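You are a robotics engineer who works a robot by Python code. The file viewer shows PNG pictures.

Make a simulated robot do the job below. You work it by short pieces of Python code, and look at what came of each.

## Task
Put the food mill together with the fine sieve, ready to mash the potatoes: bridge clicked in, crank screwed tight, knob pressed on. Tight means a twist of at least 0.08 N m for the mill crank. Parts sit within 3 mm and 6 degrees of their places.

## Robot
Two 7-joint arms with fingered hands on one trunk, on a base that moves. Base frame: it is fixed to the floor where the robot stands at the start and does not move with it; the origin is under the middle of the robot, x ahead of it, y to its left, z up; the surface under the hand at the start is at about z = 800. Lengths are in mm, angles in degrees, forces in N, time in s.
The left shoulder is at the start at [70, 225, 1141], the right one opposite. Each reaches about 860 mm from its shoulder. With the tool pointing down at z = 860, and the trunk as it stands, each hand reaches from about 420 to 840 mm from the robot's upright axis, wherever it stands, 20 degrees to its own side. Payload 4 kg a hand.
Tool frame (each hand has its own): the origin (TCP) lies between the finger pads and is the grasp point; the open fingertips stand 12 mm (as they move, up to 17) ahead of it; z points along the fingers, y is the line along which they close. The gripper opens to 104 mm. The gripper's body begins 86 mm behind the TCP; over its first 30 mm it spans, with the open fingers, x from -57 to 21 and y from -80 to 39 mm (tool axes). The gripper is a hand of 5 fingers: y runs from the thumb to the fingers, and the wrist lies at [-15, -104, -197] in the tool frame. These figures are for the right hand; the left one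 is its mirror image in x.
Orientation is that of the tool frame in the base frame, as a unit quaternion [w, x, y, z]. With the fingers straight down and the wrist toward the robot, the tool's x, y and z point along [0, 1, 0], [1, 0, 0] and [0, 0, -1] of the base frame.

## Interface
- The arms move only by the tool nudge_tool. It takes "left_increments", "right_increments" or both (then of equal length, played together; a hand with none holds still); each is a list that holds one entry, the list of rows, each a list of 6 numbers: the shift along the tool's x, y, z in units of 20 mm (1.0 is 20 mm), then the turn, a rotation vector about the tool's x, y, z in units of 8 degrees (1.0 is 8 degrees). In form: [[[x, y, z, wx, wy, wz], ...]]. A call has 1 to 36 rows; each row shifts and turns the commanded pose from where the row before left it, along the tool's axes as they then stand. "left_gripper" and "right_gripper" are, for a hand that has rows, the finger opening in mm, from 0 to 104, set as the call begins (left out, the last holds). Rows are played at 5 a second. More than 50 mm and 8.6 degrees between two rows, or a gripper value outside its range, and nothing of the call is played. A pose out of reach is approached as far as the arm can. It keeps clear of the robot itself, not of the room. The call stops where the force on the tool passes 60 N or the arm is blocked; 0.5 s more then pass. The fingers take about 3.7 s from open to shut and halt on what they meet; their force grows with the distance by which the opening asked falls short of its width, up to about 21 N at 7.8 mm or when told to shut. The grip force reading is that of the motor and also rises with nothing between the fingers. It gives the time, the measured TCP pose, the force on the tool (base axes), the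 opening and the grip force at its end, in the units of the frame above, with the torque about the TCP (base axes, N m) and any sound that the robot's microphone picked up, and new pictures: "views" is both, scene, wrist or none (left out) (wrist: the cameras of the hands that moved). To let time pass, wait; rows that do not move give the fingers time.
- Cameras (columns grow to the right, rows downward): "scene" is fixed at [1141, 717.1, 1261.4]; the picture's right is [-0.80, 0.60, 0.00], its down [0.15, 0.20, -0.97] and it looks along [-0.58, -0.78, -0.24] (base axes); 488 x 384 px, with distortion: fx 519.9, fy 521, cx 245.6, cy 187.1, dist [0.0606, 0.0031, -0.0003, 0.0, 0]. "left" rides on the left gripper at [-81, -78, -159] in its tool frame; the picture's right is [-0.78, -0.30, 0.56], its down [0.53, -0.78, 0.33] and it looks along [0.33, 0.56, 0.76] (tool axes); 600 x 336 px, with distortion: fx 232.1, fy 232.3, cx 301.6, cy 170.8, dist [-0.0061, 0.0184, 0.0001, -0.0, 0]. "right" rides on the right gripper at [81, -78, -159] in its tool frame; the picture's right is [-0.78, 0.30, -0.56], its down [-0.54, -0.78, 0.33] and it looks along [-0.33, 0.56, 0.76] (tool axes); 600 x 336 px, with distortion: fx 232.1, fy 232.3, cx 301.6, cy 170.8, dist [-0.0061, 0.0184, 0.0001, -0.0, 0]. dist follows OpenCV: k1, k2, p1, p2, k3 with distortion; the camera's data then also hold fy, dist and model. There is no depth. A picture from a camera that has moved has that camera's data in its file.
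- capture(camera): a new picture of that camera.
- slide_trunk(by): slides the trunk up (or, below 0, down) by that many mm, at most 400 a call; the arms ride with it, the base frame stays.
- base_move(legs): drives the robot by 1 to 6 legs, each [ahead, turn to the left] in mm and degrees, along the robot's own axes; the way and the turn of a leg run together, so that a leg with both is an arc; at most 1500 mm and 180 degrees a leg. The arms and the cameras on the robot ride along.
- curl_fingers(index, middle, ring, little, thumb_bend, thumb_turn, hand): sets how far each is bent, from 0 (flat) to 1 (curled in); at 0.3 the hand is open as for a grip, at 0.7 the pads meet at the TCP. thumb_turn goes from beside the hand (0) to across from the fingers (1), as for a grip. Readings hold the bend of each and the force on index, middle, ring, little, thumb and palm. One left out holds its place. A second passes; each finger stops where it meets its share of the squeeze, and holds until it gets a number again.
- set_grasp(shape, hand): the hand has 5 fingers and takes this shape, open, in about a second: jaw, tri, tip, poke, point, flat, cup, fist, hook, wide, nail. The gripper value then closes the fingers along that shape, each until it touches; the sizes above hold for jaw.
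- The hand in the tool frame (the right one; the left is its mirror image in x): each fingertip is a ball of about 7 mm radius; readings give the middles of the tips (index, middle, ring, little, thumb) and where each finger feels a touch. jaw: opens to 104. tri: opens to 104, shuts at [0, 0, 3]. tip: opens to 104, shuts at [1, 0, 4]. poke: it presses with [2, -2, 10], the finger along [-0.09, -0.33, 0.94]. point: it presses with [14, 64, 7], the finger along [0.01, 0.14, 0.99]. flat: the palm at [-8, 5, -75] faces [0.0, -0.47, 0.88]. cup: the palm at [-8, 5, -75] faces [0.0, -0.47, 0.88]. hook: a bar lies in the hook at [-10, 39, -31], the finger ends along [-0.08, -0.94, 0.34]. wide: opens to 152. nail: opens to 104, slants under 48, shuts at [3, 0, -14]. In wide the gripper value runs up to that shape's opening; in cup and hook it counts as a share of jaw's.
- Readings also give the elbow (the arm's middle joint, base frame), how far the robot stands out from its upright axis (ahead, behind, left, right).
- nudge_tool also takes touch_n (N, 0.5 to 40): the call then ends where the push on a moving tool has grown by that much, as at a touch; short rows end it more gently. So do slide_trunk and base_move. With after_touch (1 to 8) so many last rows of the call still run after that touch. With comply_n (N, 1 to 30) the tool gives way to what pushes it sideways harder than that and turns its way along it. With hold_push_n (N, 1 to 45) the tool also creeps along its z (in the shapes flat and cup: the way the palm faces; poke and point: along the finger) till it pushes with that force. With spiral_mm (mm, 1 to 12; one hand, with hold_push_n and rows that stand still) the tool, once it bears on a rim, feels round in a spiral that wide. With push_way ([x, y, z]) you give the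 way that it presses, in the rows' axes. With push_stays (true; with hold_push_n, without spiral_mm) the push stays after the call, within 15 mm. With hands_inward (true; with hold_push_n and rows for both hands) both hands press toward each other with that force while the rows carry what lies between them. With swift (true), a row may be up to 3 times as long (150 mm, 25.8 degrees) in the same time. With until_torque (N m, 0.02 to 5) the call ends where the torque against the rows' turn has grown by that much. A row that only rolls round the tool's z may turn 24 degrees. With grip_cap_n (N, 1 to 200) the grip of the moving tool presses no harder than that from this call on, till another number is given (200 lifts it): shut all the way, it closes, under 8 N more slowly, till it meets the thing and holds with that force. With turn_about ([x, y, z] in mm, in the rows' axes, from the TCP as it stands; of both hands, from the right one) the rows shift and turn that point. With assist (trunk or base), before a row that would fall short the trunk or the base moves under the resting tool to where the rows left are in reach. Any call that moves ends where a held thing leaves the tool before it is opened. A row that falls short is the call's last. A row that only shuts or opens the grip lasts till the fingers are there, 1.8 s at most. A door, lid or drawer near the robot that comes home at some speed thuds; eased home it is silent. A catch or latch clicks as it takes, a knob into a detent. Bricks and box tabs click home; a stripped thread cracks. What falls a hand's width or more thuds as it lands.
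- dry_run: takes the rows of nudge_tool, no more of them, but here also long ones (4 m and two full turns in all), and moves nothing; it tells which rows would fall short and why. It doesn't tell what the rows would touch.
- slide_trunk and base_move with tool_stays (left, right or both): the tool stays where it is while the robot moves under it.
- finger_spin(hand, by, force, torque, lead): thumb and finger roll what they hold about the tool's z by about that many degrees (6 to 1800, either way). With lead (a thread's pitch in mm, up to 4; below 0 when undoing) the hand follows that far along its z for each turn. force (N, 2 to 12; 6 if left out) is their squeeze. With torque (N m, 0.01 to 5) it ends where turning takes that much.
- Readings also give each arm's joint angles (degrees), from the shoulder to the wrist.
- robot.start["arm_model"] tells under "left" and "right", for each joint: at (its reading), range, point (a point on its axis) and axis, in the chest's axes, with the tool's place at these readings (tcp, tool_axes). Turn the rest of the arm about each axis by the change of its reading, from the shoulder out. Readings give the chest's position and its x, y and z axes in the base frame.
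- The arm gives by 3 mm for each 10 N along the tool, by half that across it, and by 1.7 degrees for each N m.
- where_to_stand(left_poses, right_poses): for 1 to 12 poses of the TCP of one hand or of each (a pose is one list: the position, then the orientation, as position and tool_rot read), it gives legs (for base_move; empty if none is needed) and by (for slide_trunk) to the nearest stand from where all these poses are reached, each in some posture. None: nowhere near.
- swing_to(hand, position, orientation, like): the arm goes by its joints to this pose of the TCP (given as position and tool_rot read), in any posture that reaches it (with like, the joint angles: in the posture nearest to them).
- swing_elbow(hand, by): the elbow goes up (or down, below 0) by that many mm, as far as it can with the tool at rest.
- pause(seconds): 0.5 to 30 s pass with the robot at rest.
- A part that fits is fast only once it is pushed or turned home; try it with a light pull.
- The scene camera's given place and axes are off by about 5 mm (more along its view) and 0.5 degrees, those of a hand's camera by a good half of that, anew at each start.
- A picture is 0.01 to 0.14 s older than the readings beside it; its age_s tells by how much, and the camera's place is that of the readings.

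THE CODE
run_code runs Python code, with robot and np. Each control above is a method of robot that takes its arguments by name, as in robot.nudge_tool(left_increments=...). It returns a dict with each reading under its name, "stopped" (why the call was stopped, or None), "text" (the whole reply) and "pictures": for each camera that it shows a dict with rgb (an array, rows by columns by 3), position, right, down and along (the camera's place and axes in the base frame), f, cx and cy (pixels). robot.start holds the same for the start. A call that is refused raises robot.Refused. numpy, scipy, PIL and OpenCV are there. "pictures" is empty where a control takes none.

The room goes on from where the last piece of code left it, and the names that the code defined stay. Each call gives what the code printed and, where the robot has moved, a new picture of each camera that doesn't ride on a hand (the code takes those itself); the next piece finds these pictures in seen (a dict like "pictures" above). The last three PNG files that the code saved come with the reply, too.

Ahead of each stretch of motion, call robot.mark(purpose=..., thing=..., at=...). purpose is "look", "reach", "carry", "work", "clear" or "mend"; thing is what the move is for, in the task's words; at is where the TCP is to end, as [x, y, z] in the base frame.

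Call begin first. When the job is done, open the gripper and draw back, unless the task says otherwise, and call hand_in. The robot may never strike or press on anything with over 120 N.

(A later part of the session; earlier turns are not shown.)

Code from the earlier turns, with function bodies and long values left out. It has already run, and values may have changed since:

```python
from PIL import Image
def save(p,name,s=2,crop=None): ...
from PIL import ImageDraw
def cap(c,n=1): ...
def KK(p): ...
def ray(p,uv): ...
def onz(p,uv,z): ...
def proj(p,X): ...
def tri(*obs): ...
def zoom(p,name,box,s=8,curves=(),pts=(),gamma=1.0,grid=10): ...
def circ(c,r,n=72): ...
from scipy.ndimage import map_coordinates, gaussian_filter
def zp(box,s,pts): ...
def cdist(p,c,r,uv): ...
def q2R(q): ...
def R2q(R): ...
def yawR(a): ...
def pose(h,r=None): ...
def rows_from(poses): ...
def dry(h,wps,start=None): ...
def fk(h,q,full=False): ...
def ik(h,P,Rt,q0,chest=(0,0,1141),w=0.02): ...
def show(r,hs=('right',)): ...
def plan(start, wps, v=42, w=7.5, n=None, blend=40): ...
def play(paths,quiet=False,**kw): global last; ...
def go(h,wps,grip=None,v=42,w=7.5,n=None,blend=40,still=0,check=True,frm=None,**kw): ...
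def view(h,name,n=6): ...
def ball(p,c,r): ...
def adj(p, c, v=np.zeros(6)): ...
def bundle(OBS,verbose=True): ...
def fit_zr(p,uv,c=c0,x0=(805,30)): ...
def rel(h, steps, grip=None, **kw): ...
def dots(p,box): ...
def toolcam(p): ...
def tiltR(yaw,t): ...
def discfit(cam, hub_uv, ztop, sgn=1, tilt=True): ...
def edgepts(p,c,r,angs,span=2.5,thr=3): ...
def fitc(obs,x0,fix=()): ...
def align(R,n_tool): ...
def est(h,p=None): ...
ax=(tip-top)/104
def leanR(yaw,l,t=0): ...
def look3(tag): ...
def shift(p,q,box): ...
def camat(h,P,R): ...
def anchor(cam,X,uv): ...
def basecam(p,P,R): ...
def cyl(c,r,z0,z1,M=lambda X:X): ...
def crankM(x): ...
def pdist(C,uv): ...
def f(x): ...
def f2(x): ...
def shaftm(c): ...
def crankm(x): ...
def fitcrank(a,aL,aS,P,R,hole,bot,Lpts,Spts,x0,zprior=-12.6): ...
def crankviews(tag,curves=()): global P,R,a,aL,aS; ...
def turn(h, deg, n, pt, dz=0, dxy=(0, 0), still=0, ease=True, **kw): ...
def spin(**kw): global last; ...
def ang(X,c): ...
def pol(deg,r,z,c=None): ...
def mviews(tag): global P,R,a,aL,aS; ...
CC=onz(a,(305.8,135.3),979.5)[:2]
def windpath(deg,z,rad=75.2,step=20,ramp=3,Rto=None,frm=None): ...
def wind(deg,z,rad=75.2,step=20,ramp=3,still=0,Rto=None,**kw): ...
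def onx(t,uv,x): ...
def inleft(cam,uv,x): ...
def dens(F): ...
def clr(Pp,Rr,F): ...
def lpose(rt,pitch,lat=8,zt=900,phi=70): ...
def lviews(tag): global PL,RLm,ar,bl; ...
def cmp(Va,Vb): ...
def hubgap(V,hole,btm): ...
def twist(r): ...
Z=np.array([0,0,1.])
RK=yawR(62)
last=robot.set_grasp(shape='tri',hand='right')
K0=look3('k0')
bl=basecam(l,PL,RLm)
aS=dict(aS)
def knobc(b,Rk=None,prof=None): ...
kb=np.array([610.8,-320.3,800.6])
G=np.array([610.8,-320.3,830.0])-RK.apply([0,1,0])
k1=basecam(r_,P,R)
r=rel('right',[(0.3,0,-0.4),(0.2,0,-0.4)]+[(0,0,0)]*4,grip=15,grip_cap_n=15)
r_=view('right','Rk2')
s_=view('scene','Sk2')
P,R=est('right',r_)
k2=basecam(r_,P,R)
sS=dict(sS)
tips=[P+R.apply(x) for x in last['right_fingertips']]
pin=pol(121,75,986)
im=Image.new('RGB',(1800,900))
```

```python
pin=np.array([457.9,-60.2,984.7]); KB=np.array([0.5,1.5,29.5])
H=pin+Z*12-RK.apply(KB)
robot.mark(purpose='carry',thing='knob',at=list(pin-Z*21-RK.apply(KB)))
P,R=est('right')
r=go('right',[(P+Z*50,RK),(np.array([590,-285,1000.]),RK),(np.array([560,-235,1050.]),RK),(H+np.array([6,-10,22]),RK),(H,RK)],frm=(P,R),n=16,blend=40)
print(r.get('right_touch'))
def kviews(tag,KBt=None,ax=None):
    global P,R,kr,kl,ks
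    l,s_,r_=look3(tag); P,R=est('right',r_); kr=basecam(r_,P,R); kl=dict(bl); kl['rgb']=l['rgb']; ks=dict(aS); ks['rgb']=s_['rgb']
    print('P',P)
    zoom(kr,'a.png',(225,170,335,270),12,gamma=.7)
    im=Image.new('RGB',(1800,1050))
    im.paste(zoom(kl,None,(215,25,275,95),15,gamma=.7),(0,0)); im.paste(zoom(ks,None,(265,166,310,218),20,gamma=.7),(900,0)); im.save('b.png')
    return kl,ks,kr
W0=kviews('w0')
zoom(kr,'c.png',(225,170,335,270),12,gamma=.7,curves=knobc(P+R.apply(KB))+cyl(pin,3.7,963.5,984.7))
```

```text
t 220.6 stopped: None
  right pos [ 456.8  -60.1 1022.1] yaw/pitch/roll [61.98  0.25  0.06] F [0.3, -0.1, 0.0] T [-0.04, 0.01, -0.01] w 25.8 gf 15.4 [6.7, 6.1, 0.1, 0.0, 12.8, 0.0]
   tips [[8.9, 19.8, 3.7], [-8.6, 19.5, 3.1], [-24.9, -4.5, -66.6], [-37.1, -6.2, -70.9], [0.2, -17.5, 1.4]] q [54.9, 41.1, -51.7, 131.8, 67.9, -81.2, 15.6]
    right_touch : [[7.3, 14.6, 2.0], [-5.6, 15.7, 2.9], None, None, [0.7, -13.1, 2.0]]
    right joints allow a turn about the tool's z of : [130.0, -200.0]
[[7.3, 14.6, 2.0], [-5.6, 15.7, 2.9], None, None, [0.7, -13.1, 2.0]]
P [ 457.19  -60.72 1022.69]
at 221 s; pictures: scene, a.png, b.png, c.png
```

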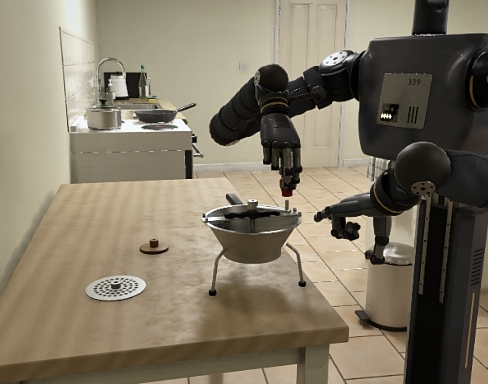

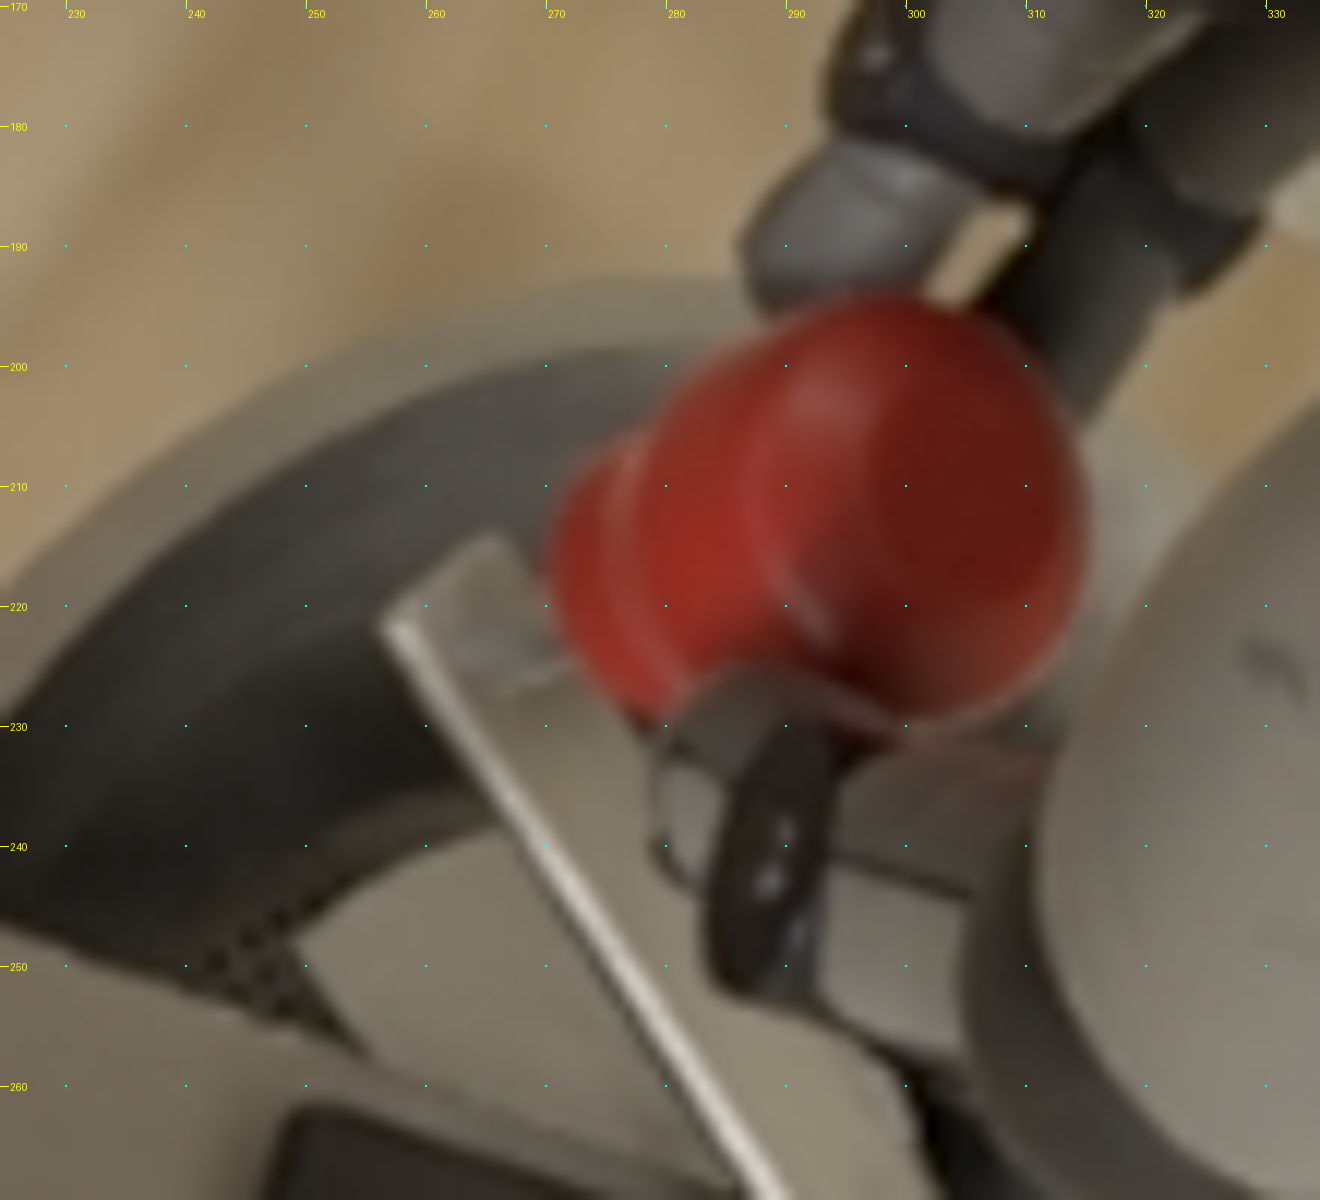

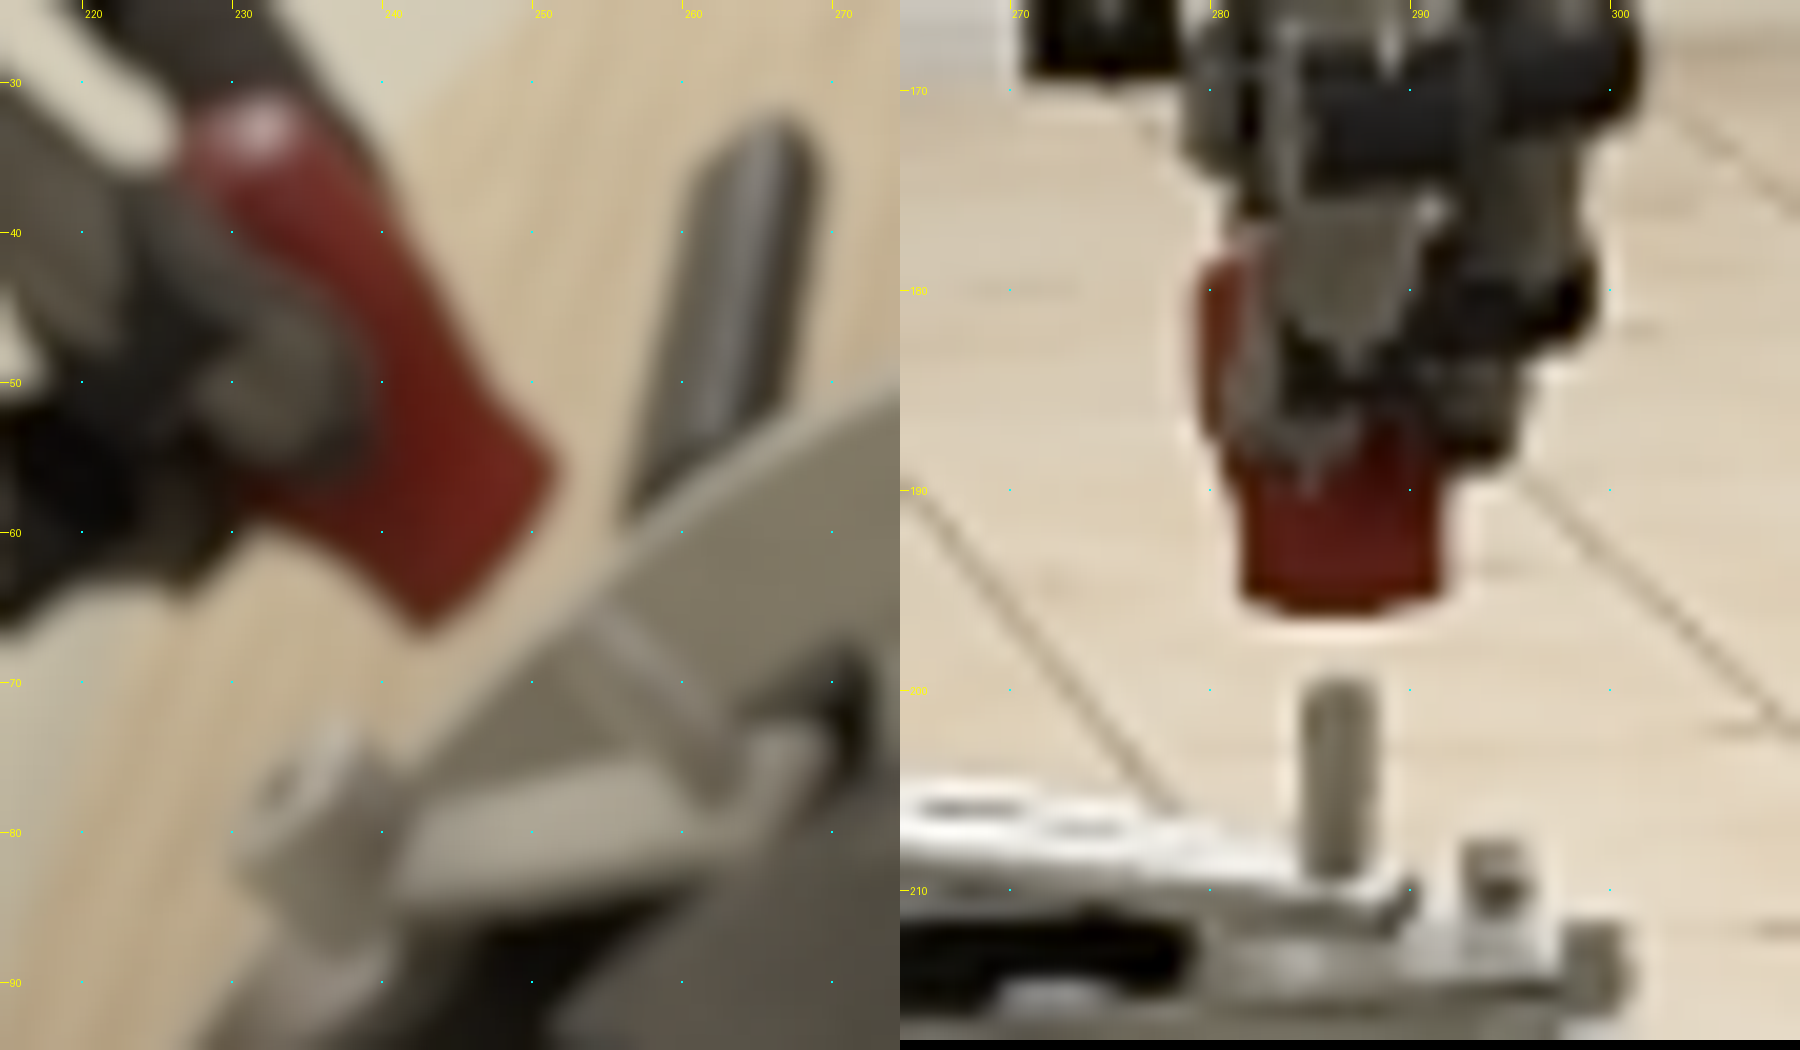

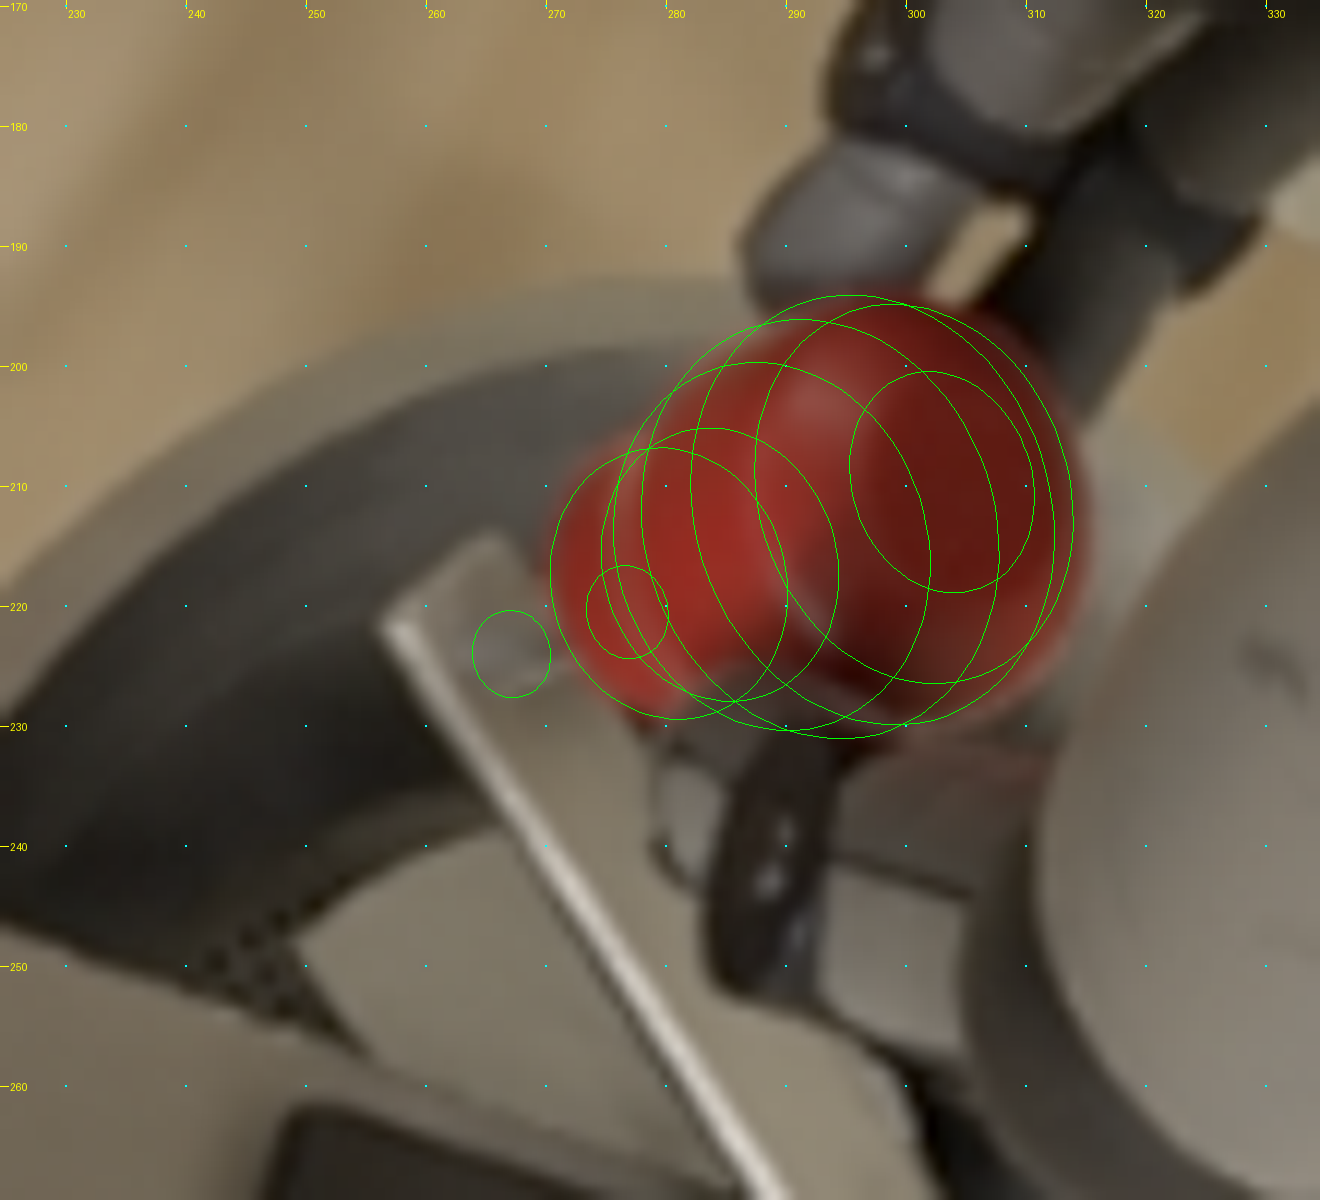

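```python
kbw,e=tri((ks,(286.6,195.2)),(kl,(247.4,61.3))); print(kbw,e)
pt,e=tri((ks,(286.45,199.9)),(kl,(254.0,66.3))); print(pt,e)
pb,e=tri((ks,(286.2,209.3)),(kl,(262.6,76.0))); print(pb,e)
print('right cam: pin base',[onz(kr,(266.3,223.3),z) for z in (963,964.5,966)],'knob base',P+R.apply(KB))
# left camera: profile across the pin and the knob's foot, along the horizontal across the view
dv=np.array(kl['position'])-pt; dv[2]=0; dv/=np.linalg.norm(dv); sv=np.cross(Z,dv); print('side axis',sv)
s=np.linspace(-16,16,65)
import matplotlib; matplotlib.use('Agg'); import matplotlib.pyplot as plt
fig,ax=plt.subplots(2,1,figsize=(12,9))
for cam,a_ in ((kl,ax[0]),(ks,ax[1])):
    dv=np.array(cam['position'])-pt; dv[2]=0; dv/=np.linalg.norm(dv); sv=np.cross(Z,dv)
    for z in (966,970,975,980,996,1000):
        X=np.array([pt[0],pt[1],z])+np.outer(s,sv); uv=proj(cam,X); a_.plot(s,map_coordinates(cam['rgb'][:,:,1].astype(float),[uv[:,1],uv[:,0]],order=3),label=str(z))
    a_.legend(); a_.grid(); a_.set_title(str(sv.round(2))); a_.set_xticks(range(-16,17,2))
plt.savefig('a.png')
```

```text
[459.56 -57.67 995.36] [array([-0. , -0.1]), array([0.1, 0.1])]
[457.98 -59.52 984.49] [array([0., 0.]), array([-0., -0.])]
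[458.79 -58.99 965.83] [array([-0.1, -0.5]), array([0.5, 0.6])]
right cam: pin base [array([457.22, -59.4 , 963.  ]), array([456.49, -59.63, 964.5 ]), array([455.76, -59.85, 966.  ])] knob base [457.37 -59.26 993.19]
side axis [-1.   -0.09  0.  ]
Traceback (most recent call last):
  File "code101", line 8, in <module>
    import matplotlib; matplotlib.use('Agg'); import matplotlib.pyplot as plt
    ^^^^^^^^^^^^^^^^^
ModuleNotFoundError: No module named 'matplotlib'
at 221 s; pictures: none, as the robot has not moved
```

```python
def upright(cam,c,w=22,z0=950,z1=1035,k=12,gamma=.7,lo=0,hi=255):
    dv=np.array(cam['position'])-c; dv[2]=0; dv/=np.linalg.norm(dv); sv=np.cross(Z,dv)
    s=np.arange(-w*k,w*k+1)/k; zs=np.arange(z1*k,z0*k-1,-1)/k
    X=np.array([c[0],c[1],0])+s[None,:,None]*sv+zs[:,None,None]*Z; uv=proj(cam,X.reshape(-1,3))
    a=np.stack([map_coordinates(cam['rgb'][:,:,i].astype(float),[uv[:,1],uv[:,0]],order=3) for i in range(3)],1).reshape(len(zs),len(s),3)
    im=Image.fromarray((255*np.clip((a-lo)/(hi-lo),0,1)**gamma).astype(np.uint8)); d=ImageDraw.Draw(im)
    for z in range(-(-z0//5)*5,z1+1,5):
        d.text((2,(z1-z)*k-5),str(z),fill='yellow')
        for x in (-15,-10.5,-4,0,4,10.5,15): d.rectangle([(x+w)*k-1,(z1-z)*k-3,(x+w)*k,(z1-z)*k+3],fill='cyan')
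    d.text((40,2),str(sv.round(2)),fill='lime'); return im
def ups(name,c,**kw):
    a=upright(kl,c,**kw); b=upright(ks,c,**kw); e=upright(kr,c,**kw); im=Image.new('RGB',(a.width*3,a.height))
    for i,x in enumerate((a,b,e)): im.paste(x,(a.width*i,0))
    im.save(name)
ups('a.png',pt,gamma=1,lo=20,hi=210)
```

```text
at 221 s; pictures: a.png
```

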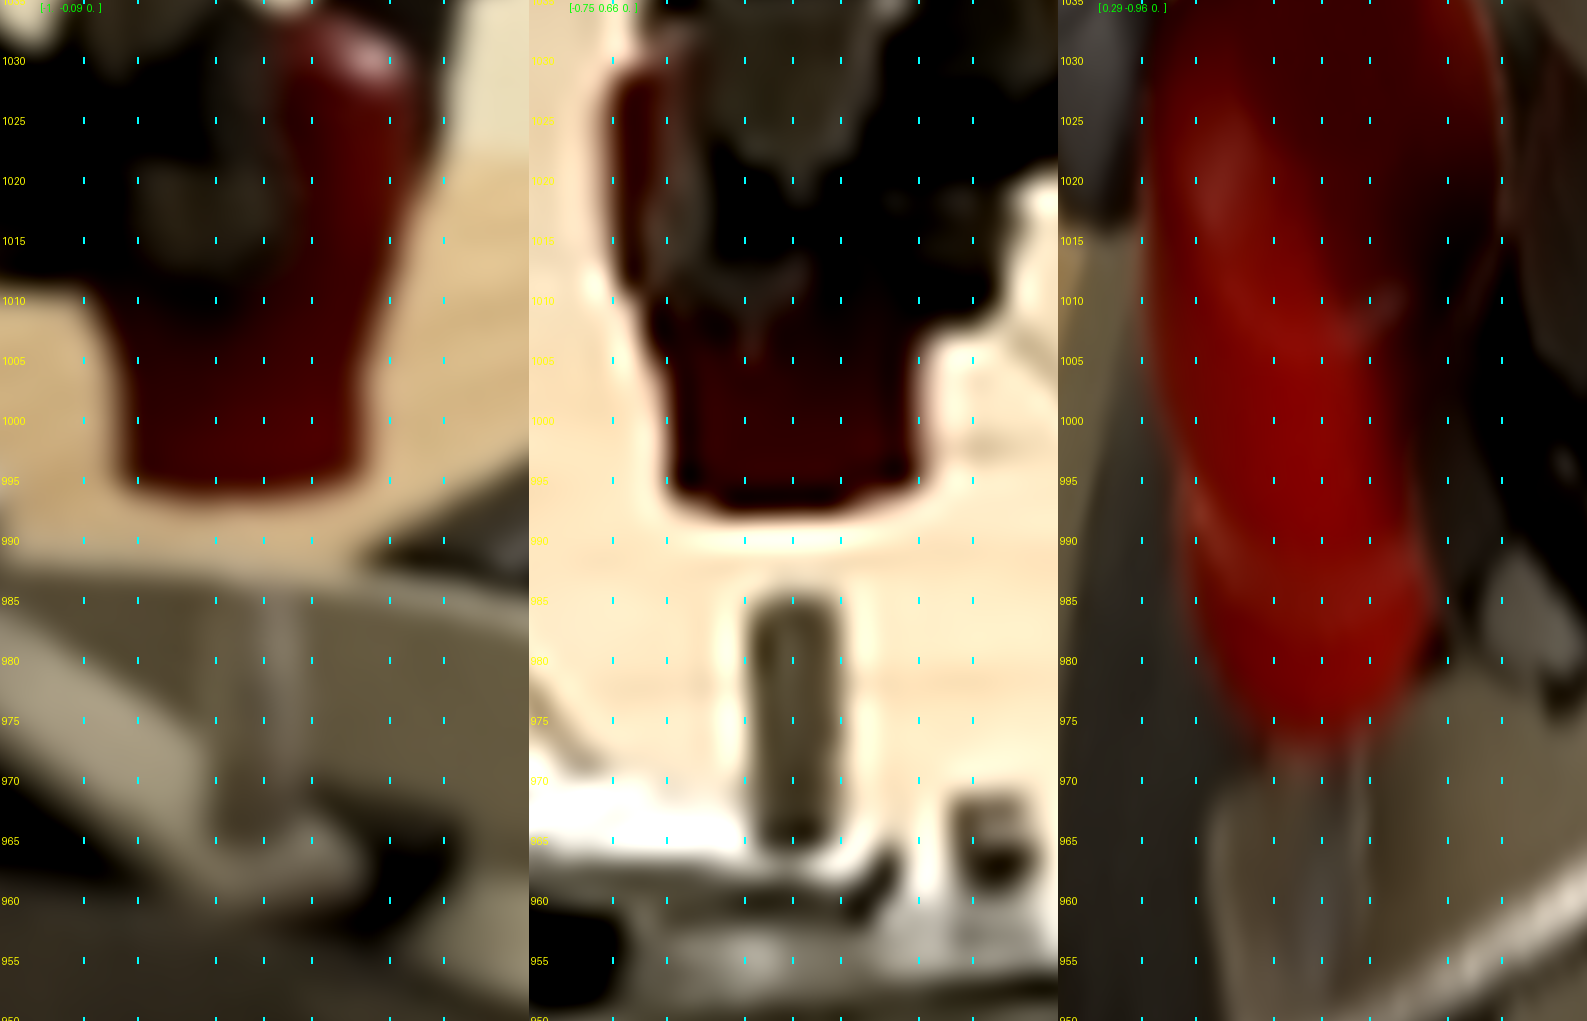

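```python
r=rel('right',[(-0.3,-0.5,-3),(-0.3,-0.5,-3),(0,0,-1.5)],touch_n=3)
W1=kviews('w1'); ups('a.png',pt,gamma=1,lo=20,hi=210)
```

```text
t 221.5 stopped: None
  right pos [ 456.5  -62.2 1016.1] yaw/pitch/roll [61.98  0.14  0.08] F [-0.2, 0.4, -0.7] T [-0.02, 0.02, 0.02] w 25.8 gf 15.2 [6.7, 6.2, 0.0, 0.0, 13.0, 0.1]
   tips [[8.9, 19.8, 3.7], [-8.6, 19.5, 3.1], [-24.9, -4.5, -66.6], [-37.1, -6.2, -70.9], [0.2, -17.5, 1.4]] q [53.8, 41.6, -52.0, 131.8, 67.1, -80.2, 14.9]
    right_touch : [[7.7, 15.1, 2.1], [-6.4, 15.8, 3.3], None, None, [0.8, -12.8, 2.3]]
    right joints allow a turn about the tool's z of : [130.0, -200.0]
P [ 457.08  -62.16 1016.6 ]
at 222 s; pictures: scene, b.png, a.png
```

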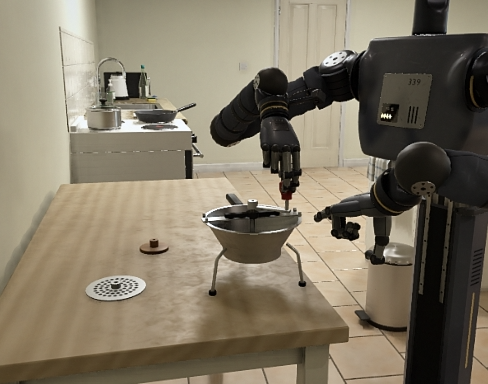

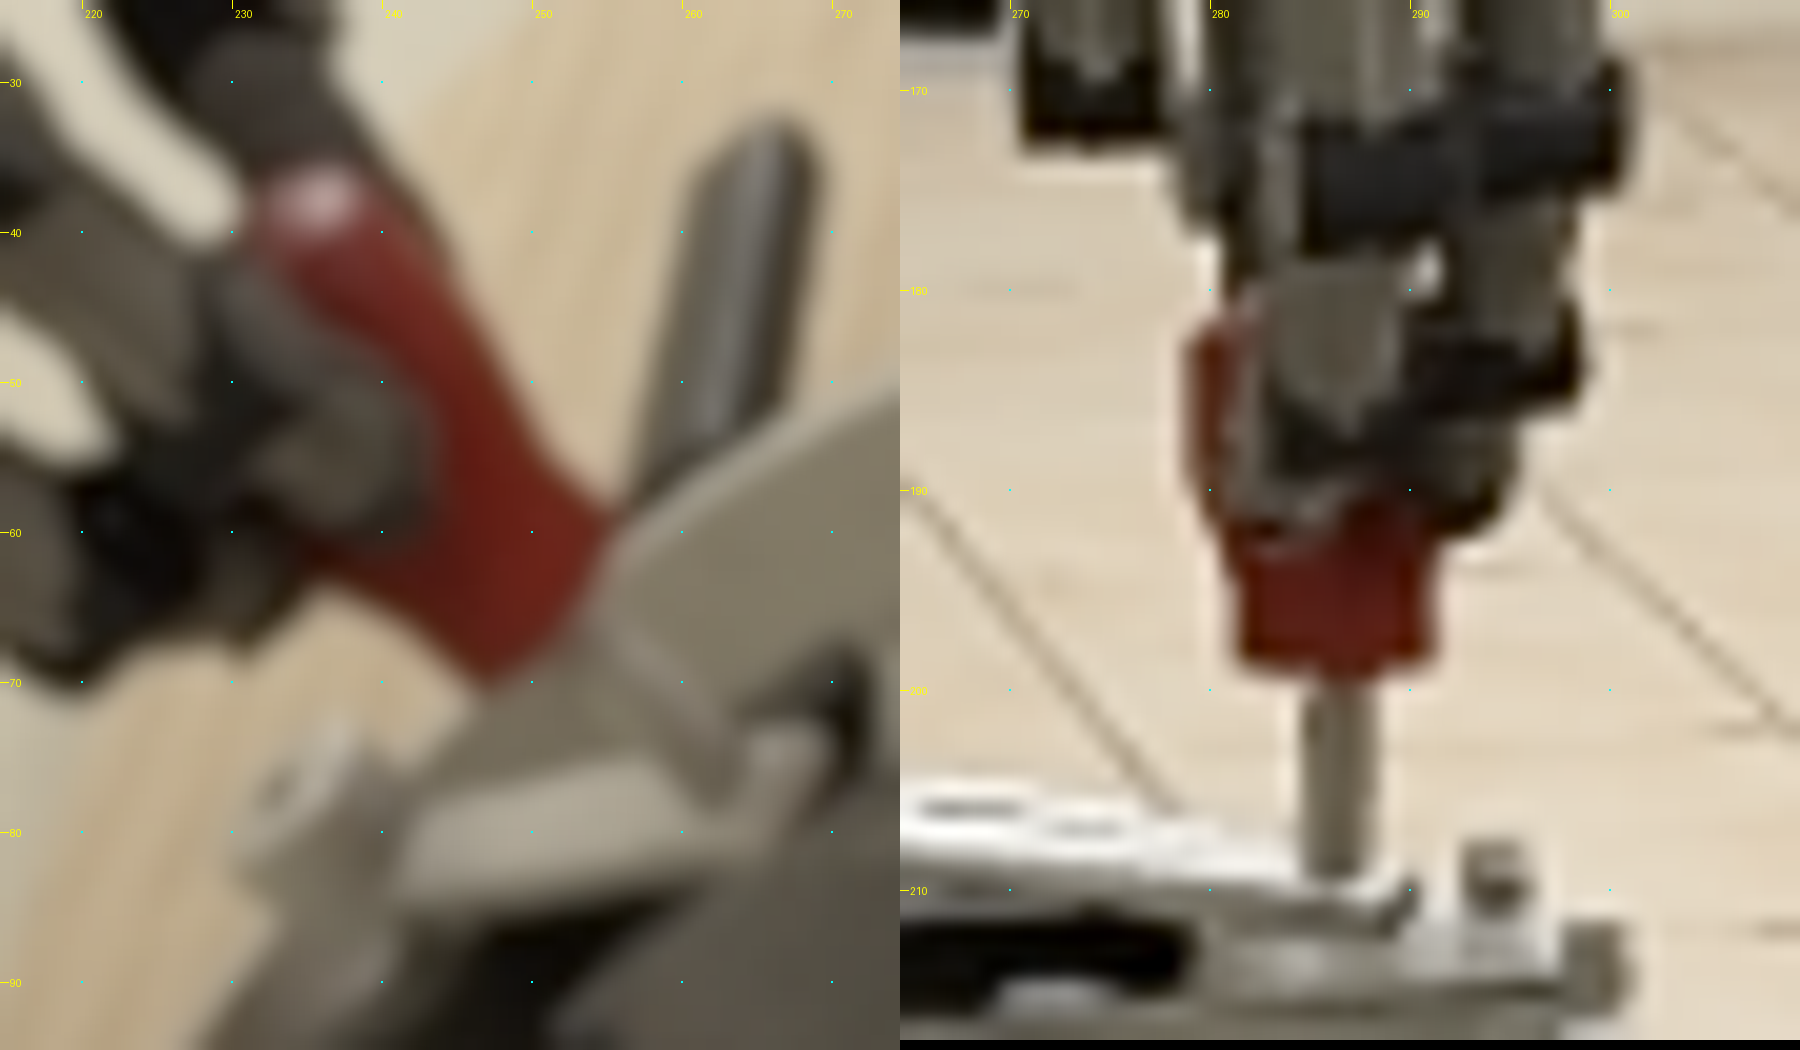

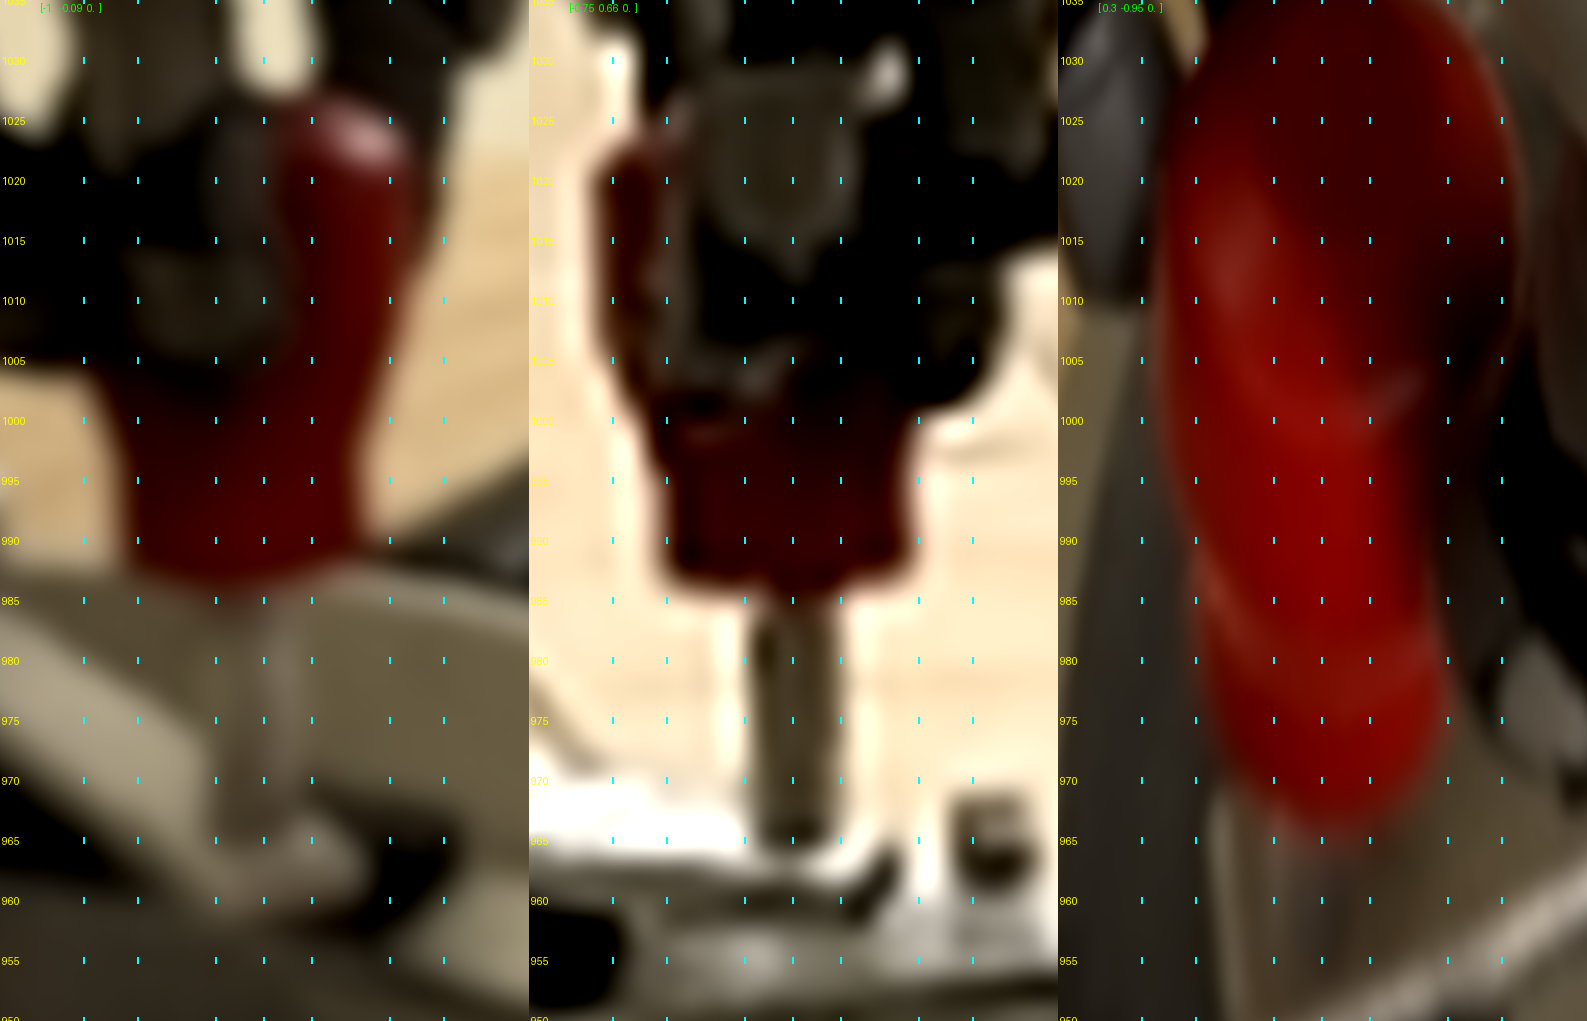

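```python
r=rel('right',[(-0.7,-0.2,-1.0),(-0.3,-0.1,-1.5)]+[(0,0,-2)]*11,touch_n=4)
W2=kviews('w2'); ups('c.png',pt,gamma=1,lo=20,hi=210)
```

```text
t 224.8 stopped: stopped in row 13 (right hand): the force on the tool changed by as much as was asked; the commanded pose now lies on the row's line, as far along as the tool got
  right pos [455.5 -61.2 994. ] yaw/pitch/roll [61.98  0.25  0.06] F [-0.1, 0.8, 0.9] T [-0.02, 0.0, -0.02] w 25.9 gf 14.9 [7.6, 6.5, 0.0, 0.0, 12.4, 0.0]
   tips [[7.8, 18.7, 2.8], [-8.6, 19.5, 3.1], [-24.9, -4.5, -66.6], [-37.1, -6.2, -70.9], [0.2, -17.5, 1.4]] q [50.8, 42.2, -53.6, 131.5, 63.9, -77.8, 13.7]
    right_touch : [[7.1, 14.9, 2.2], [-5.8, 16.5, 2.9], None, None, [0.4, -13.5, 1.4]]
    right joints allow a turn about the tool's z of : [130.0, -200.0]
    heard : snap
    stopped in row 13 (right hand) : the force on the tool changed by as much as was asked; the commanded pose now lies on the row's line, as far along as the tool got
P [455.99 -61.52 994.29]
at 225 s; pictures: scene, a.png, b.png, c.png
```

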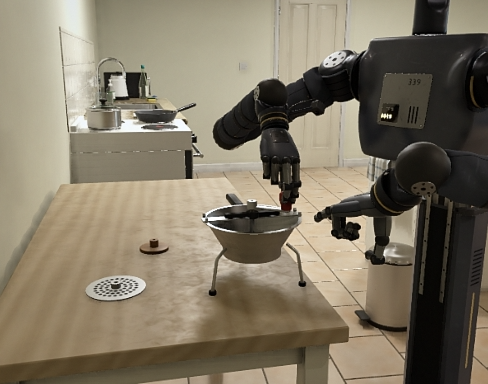

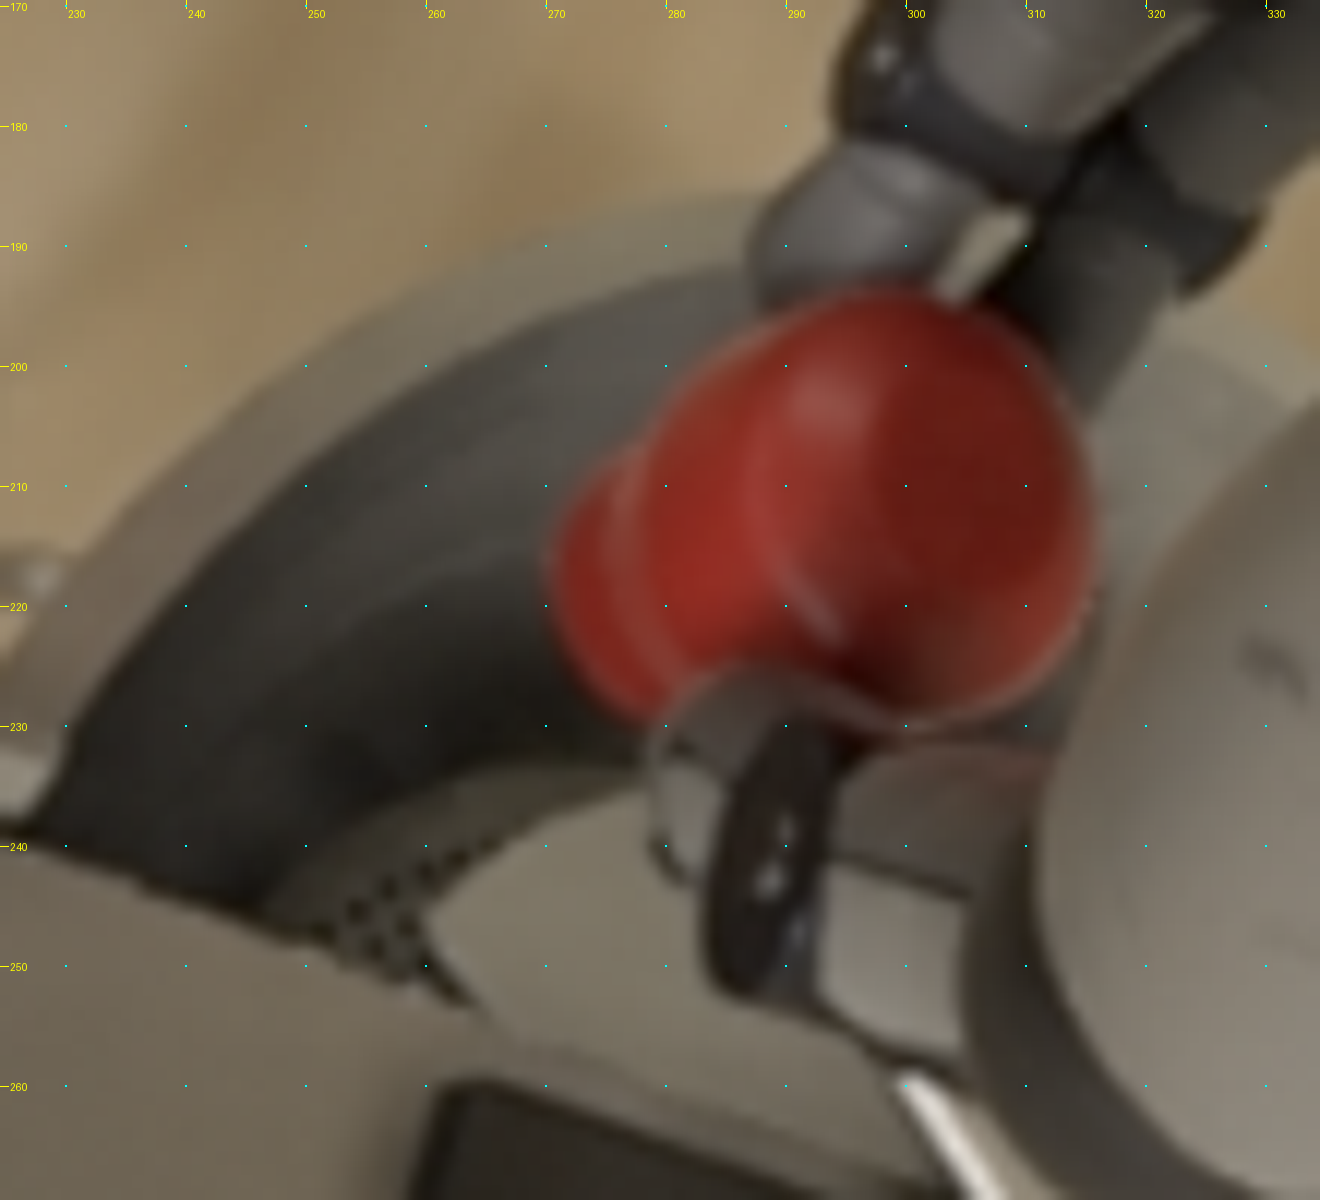

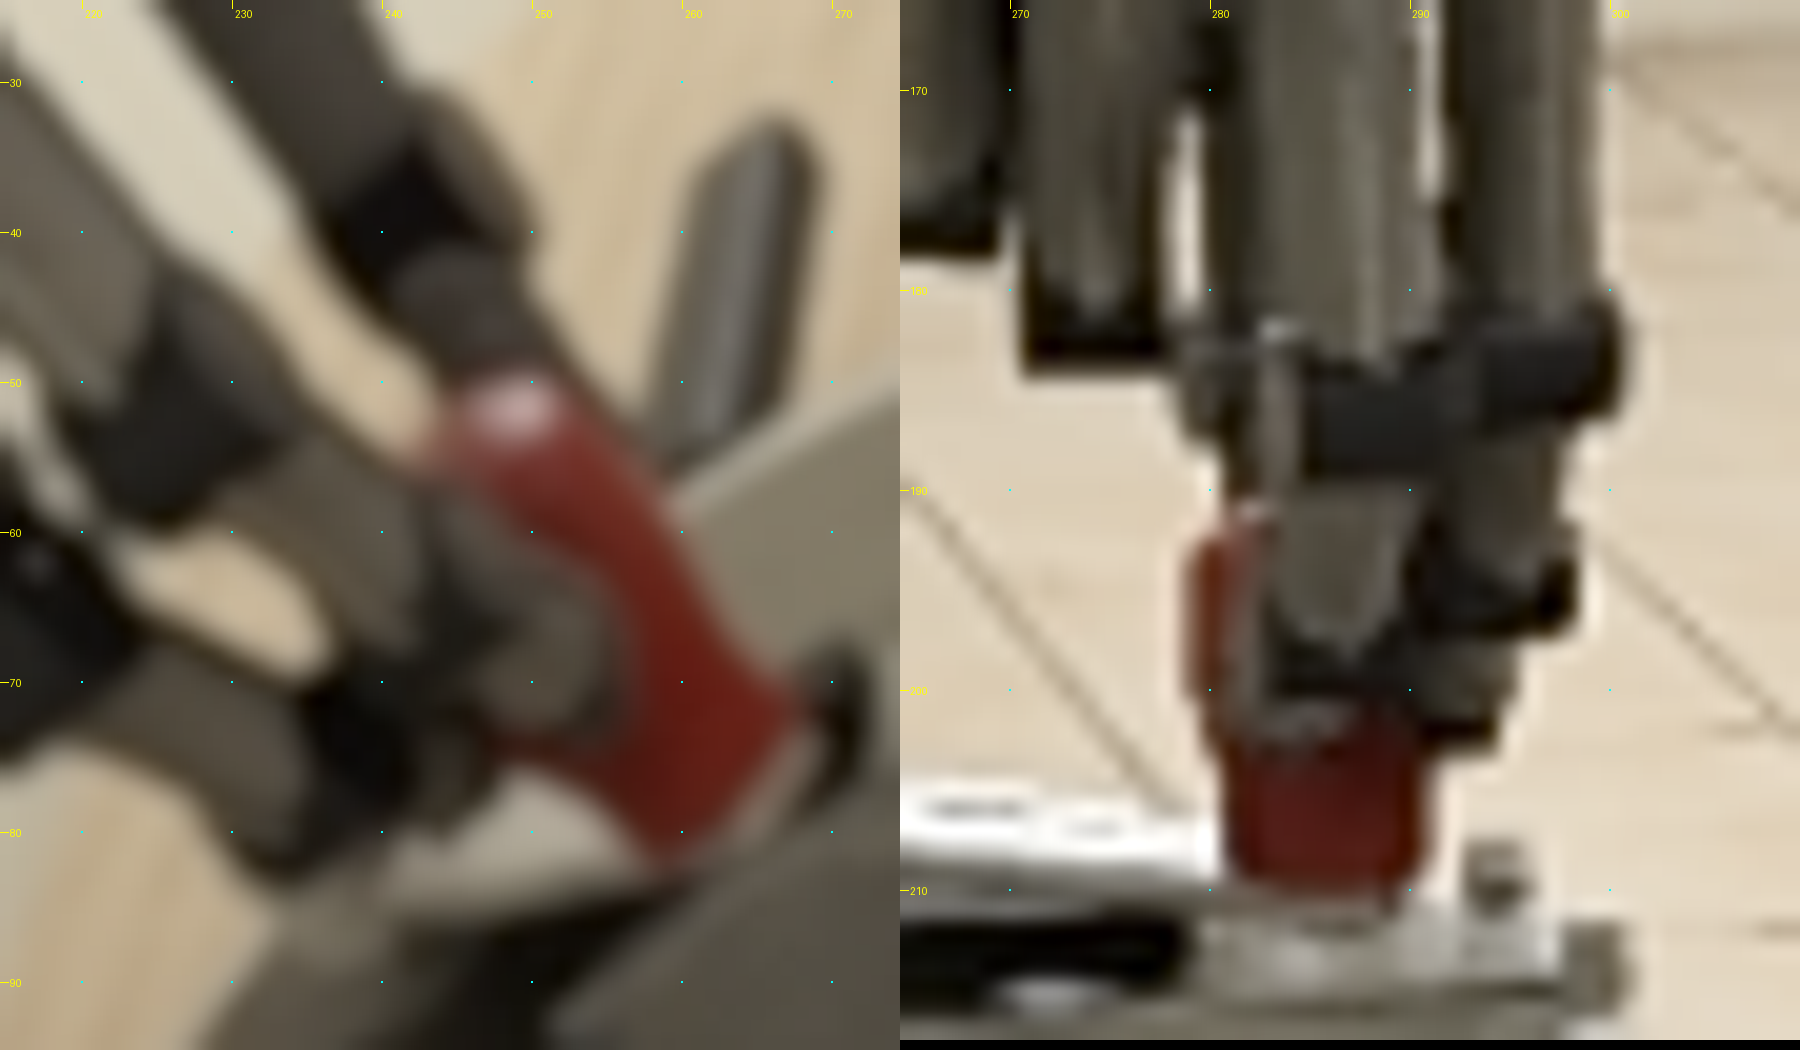

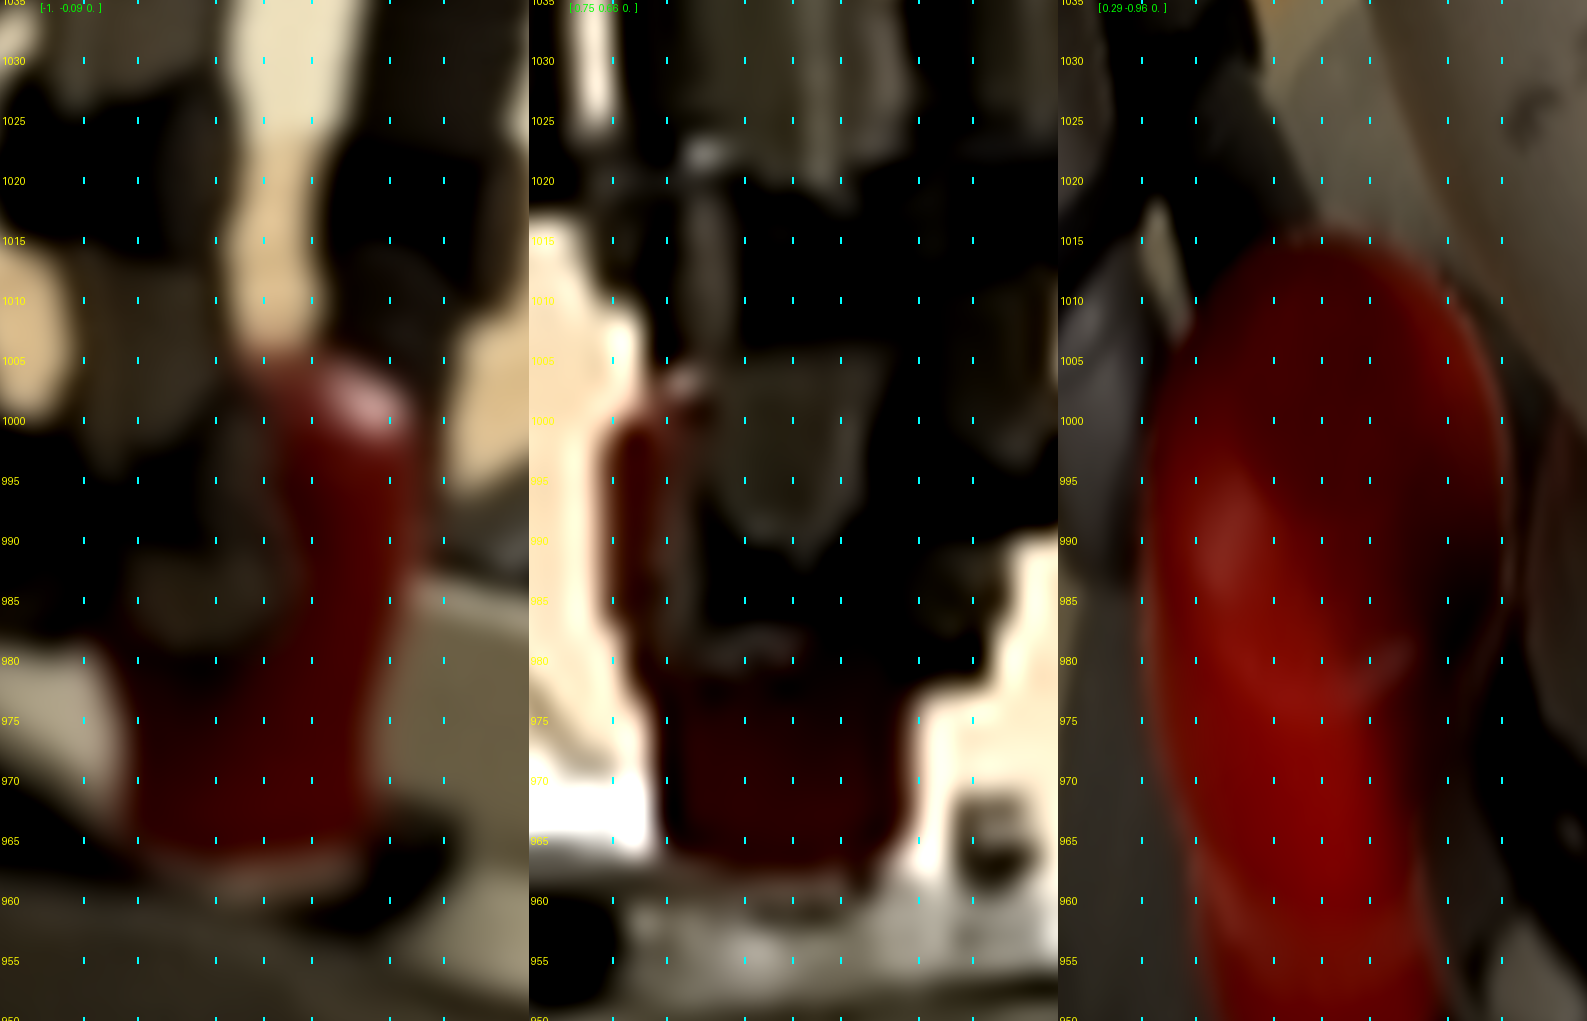

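```python
P,R=est('right')
robot.mark(purpose='work',thing='knob',at=list(P+Z*3))
r=rel('right',[(0,0,0.7)]*5+[(0,0,0)]*3,touch_n=3)
W3=kviews('w3'); ups('c.png',pt,gamma=1,lo=20,hi=210)
print('feet',shift(W2[1],W3[1],(200,270,225,300)),shift(W2[1],W3[1],(292,265,312,292)),'arm',shift(W2[1],W3[1],(262,201,278,211)),'knob',shift(W2[1],W3[1],(276,190,298,207)))
```

```text
t 226.6 stopped: None
  right pos [456.3 -62.6 996.4] yaw/pitch/roll [61.98  0.25  0.06] F [0.1, 0.0, -0.7] T [-0.03, 0.02, -0.03] w 25.7 gf 14.9 [6.9, 6.9, 0.0, 0.0, 12.9, 0.0]
   tips [[7.8, 18.7, 2.8], [-8.6, 19.5, 3.1], [-24.9, -4.5, -66.6], [-37.1, -6.2, -70.9], [0.2, -17.5, 1.4]] q [51.1, 42.3, -53.3, 131.7, 64.3, -78.1, 13.8]
    left_mean force : [-0.18, -0.07, 0.07]
    right_mean force : [-0.24, -0.13, -0.86]
    right_touch : [[5.9, 15.0, 2.4], [-6.1, 16.0, 3.4], None, None, [0.5, -12.7, 2.1]]
    right joints allow a turn about the tool's z of : [130.0, -200.0]
P [456.94 -62.77 996.74]
feet (0.999, array([-0.  ,  0.03], dtype=float32)) (1.0, array([ 0.01, -0.  ], dtype=float32)) arm (0.916, array([ 0.  , -0.39], dtype=float32)) knob (0.987, array([-0.29, -1.66], dtype=float32))
at 227 s; pictures: scene, a.png, b.png, c.png
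```

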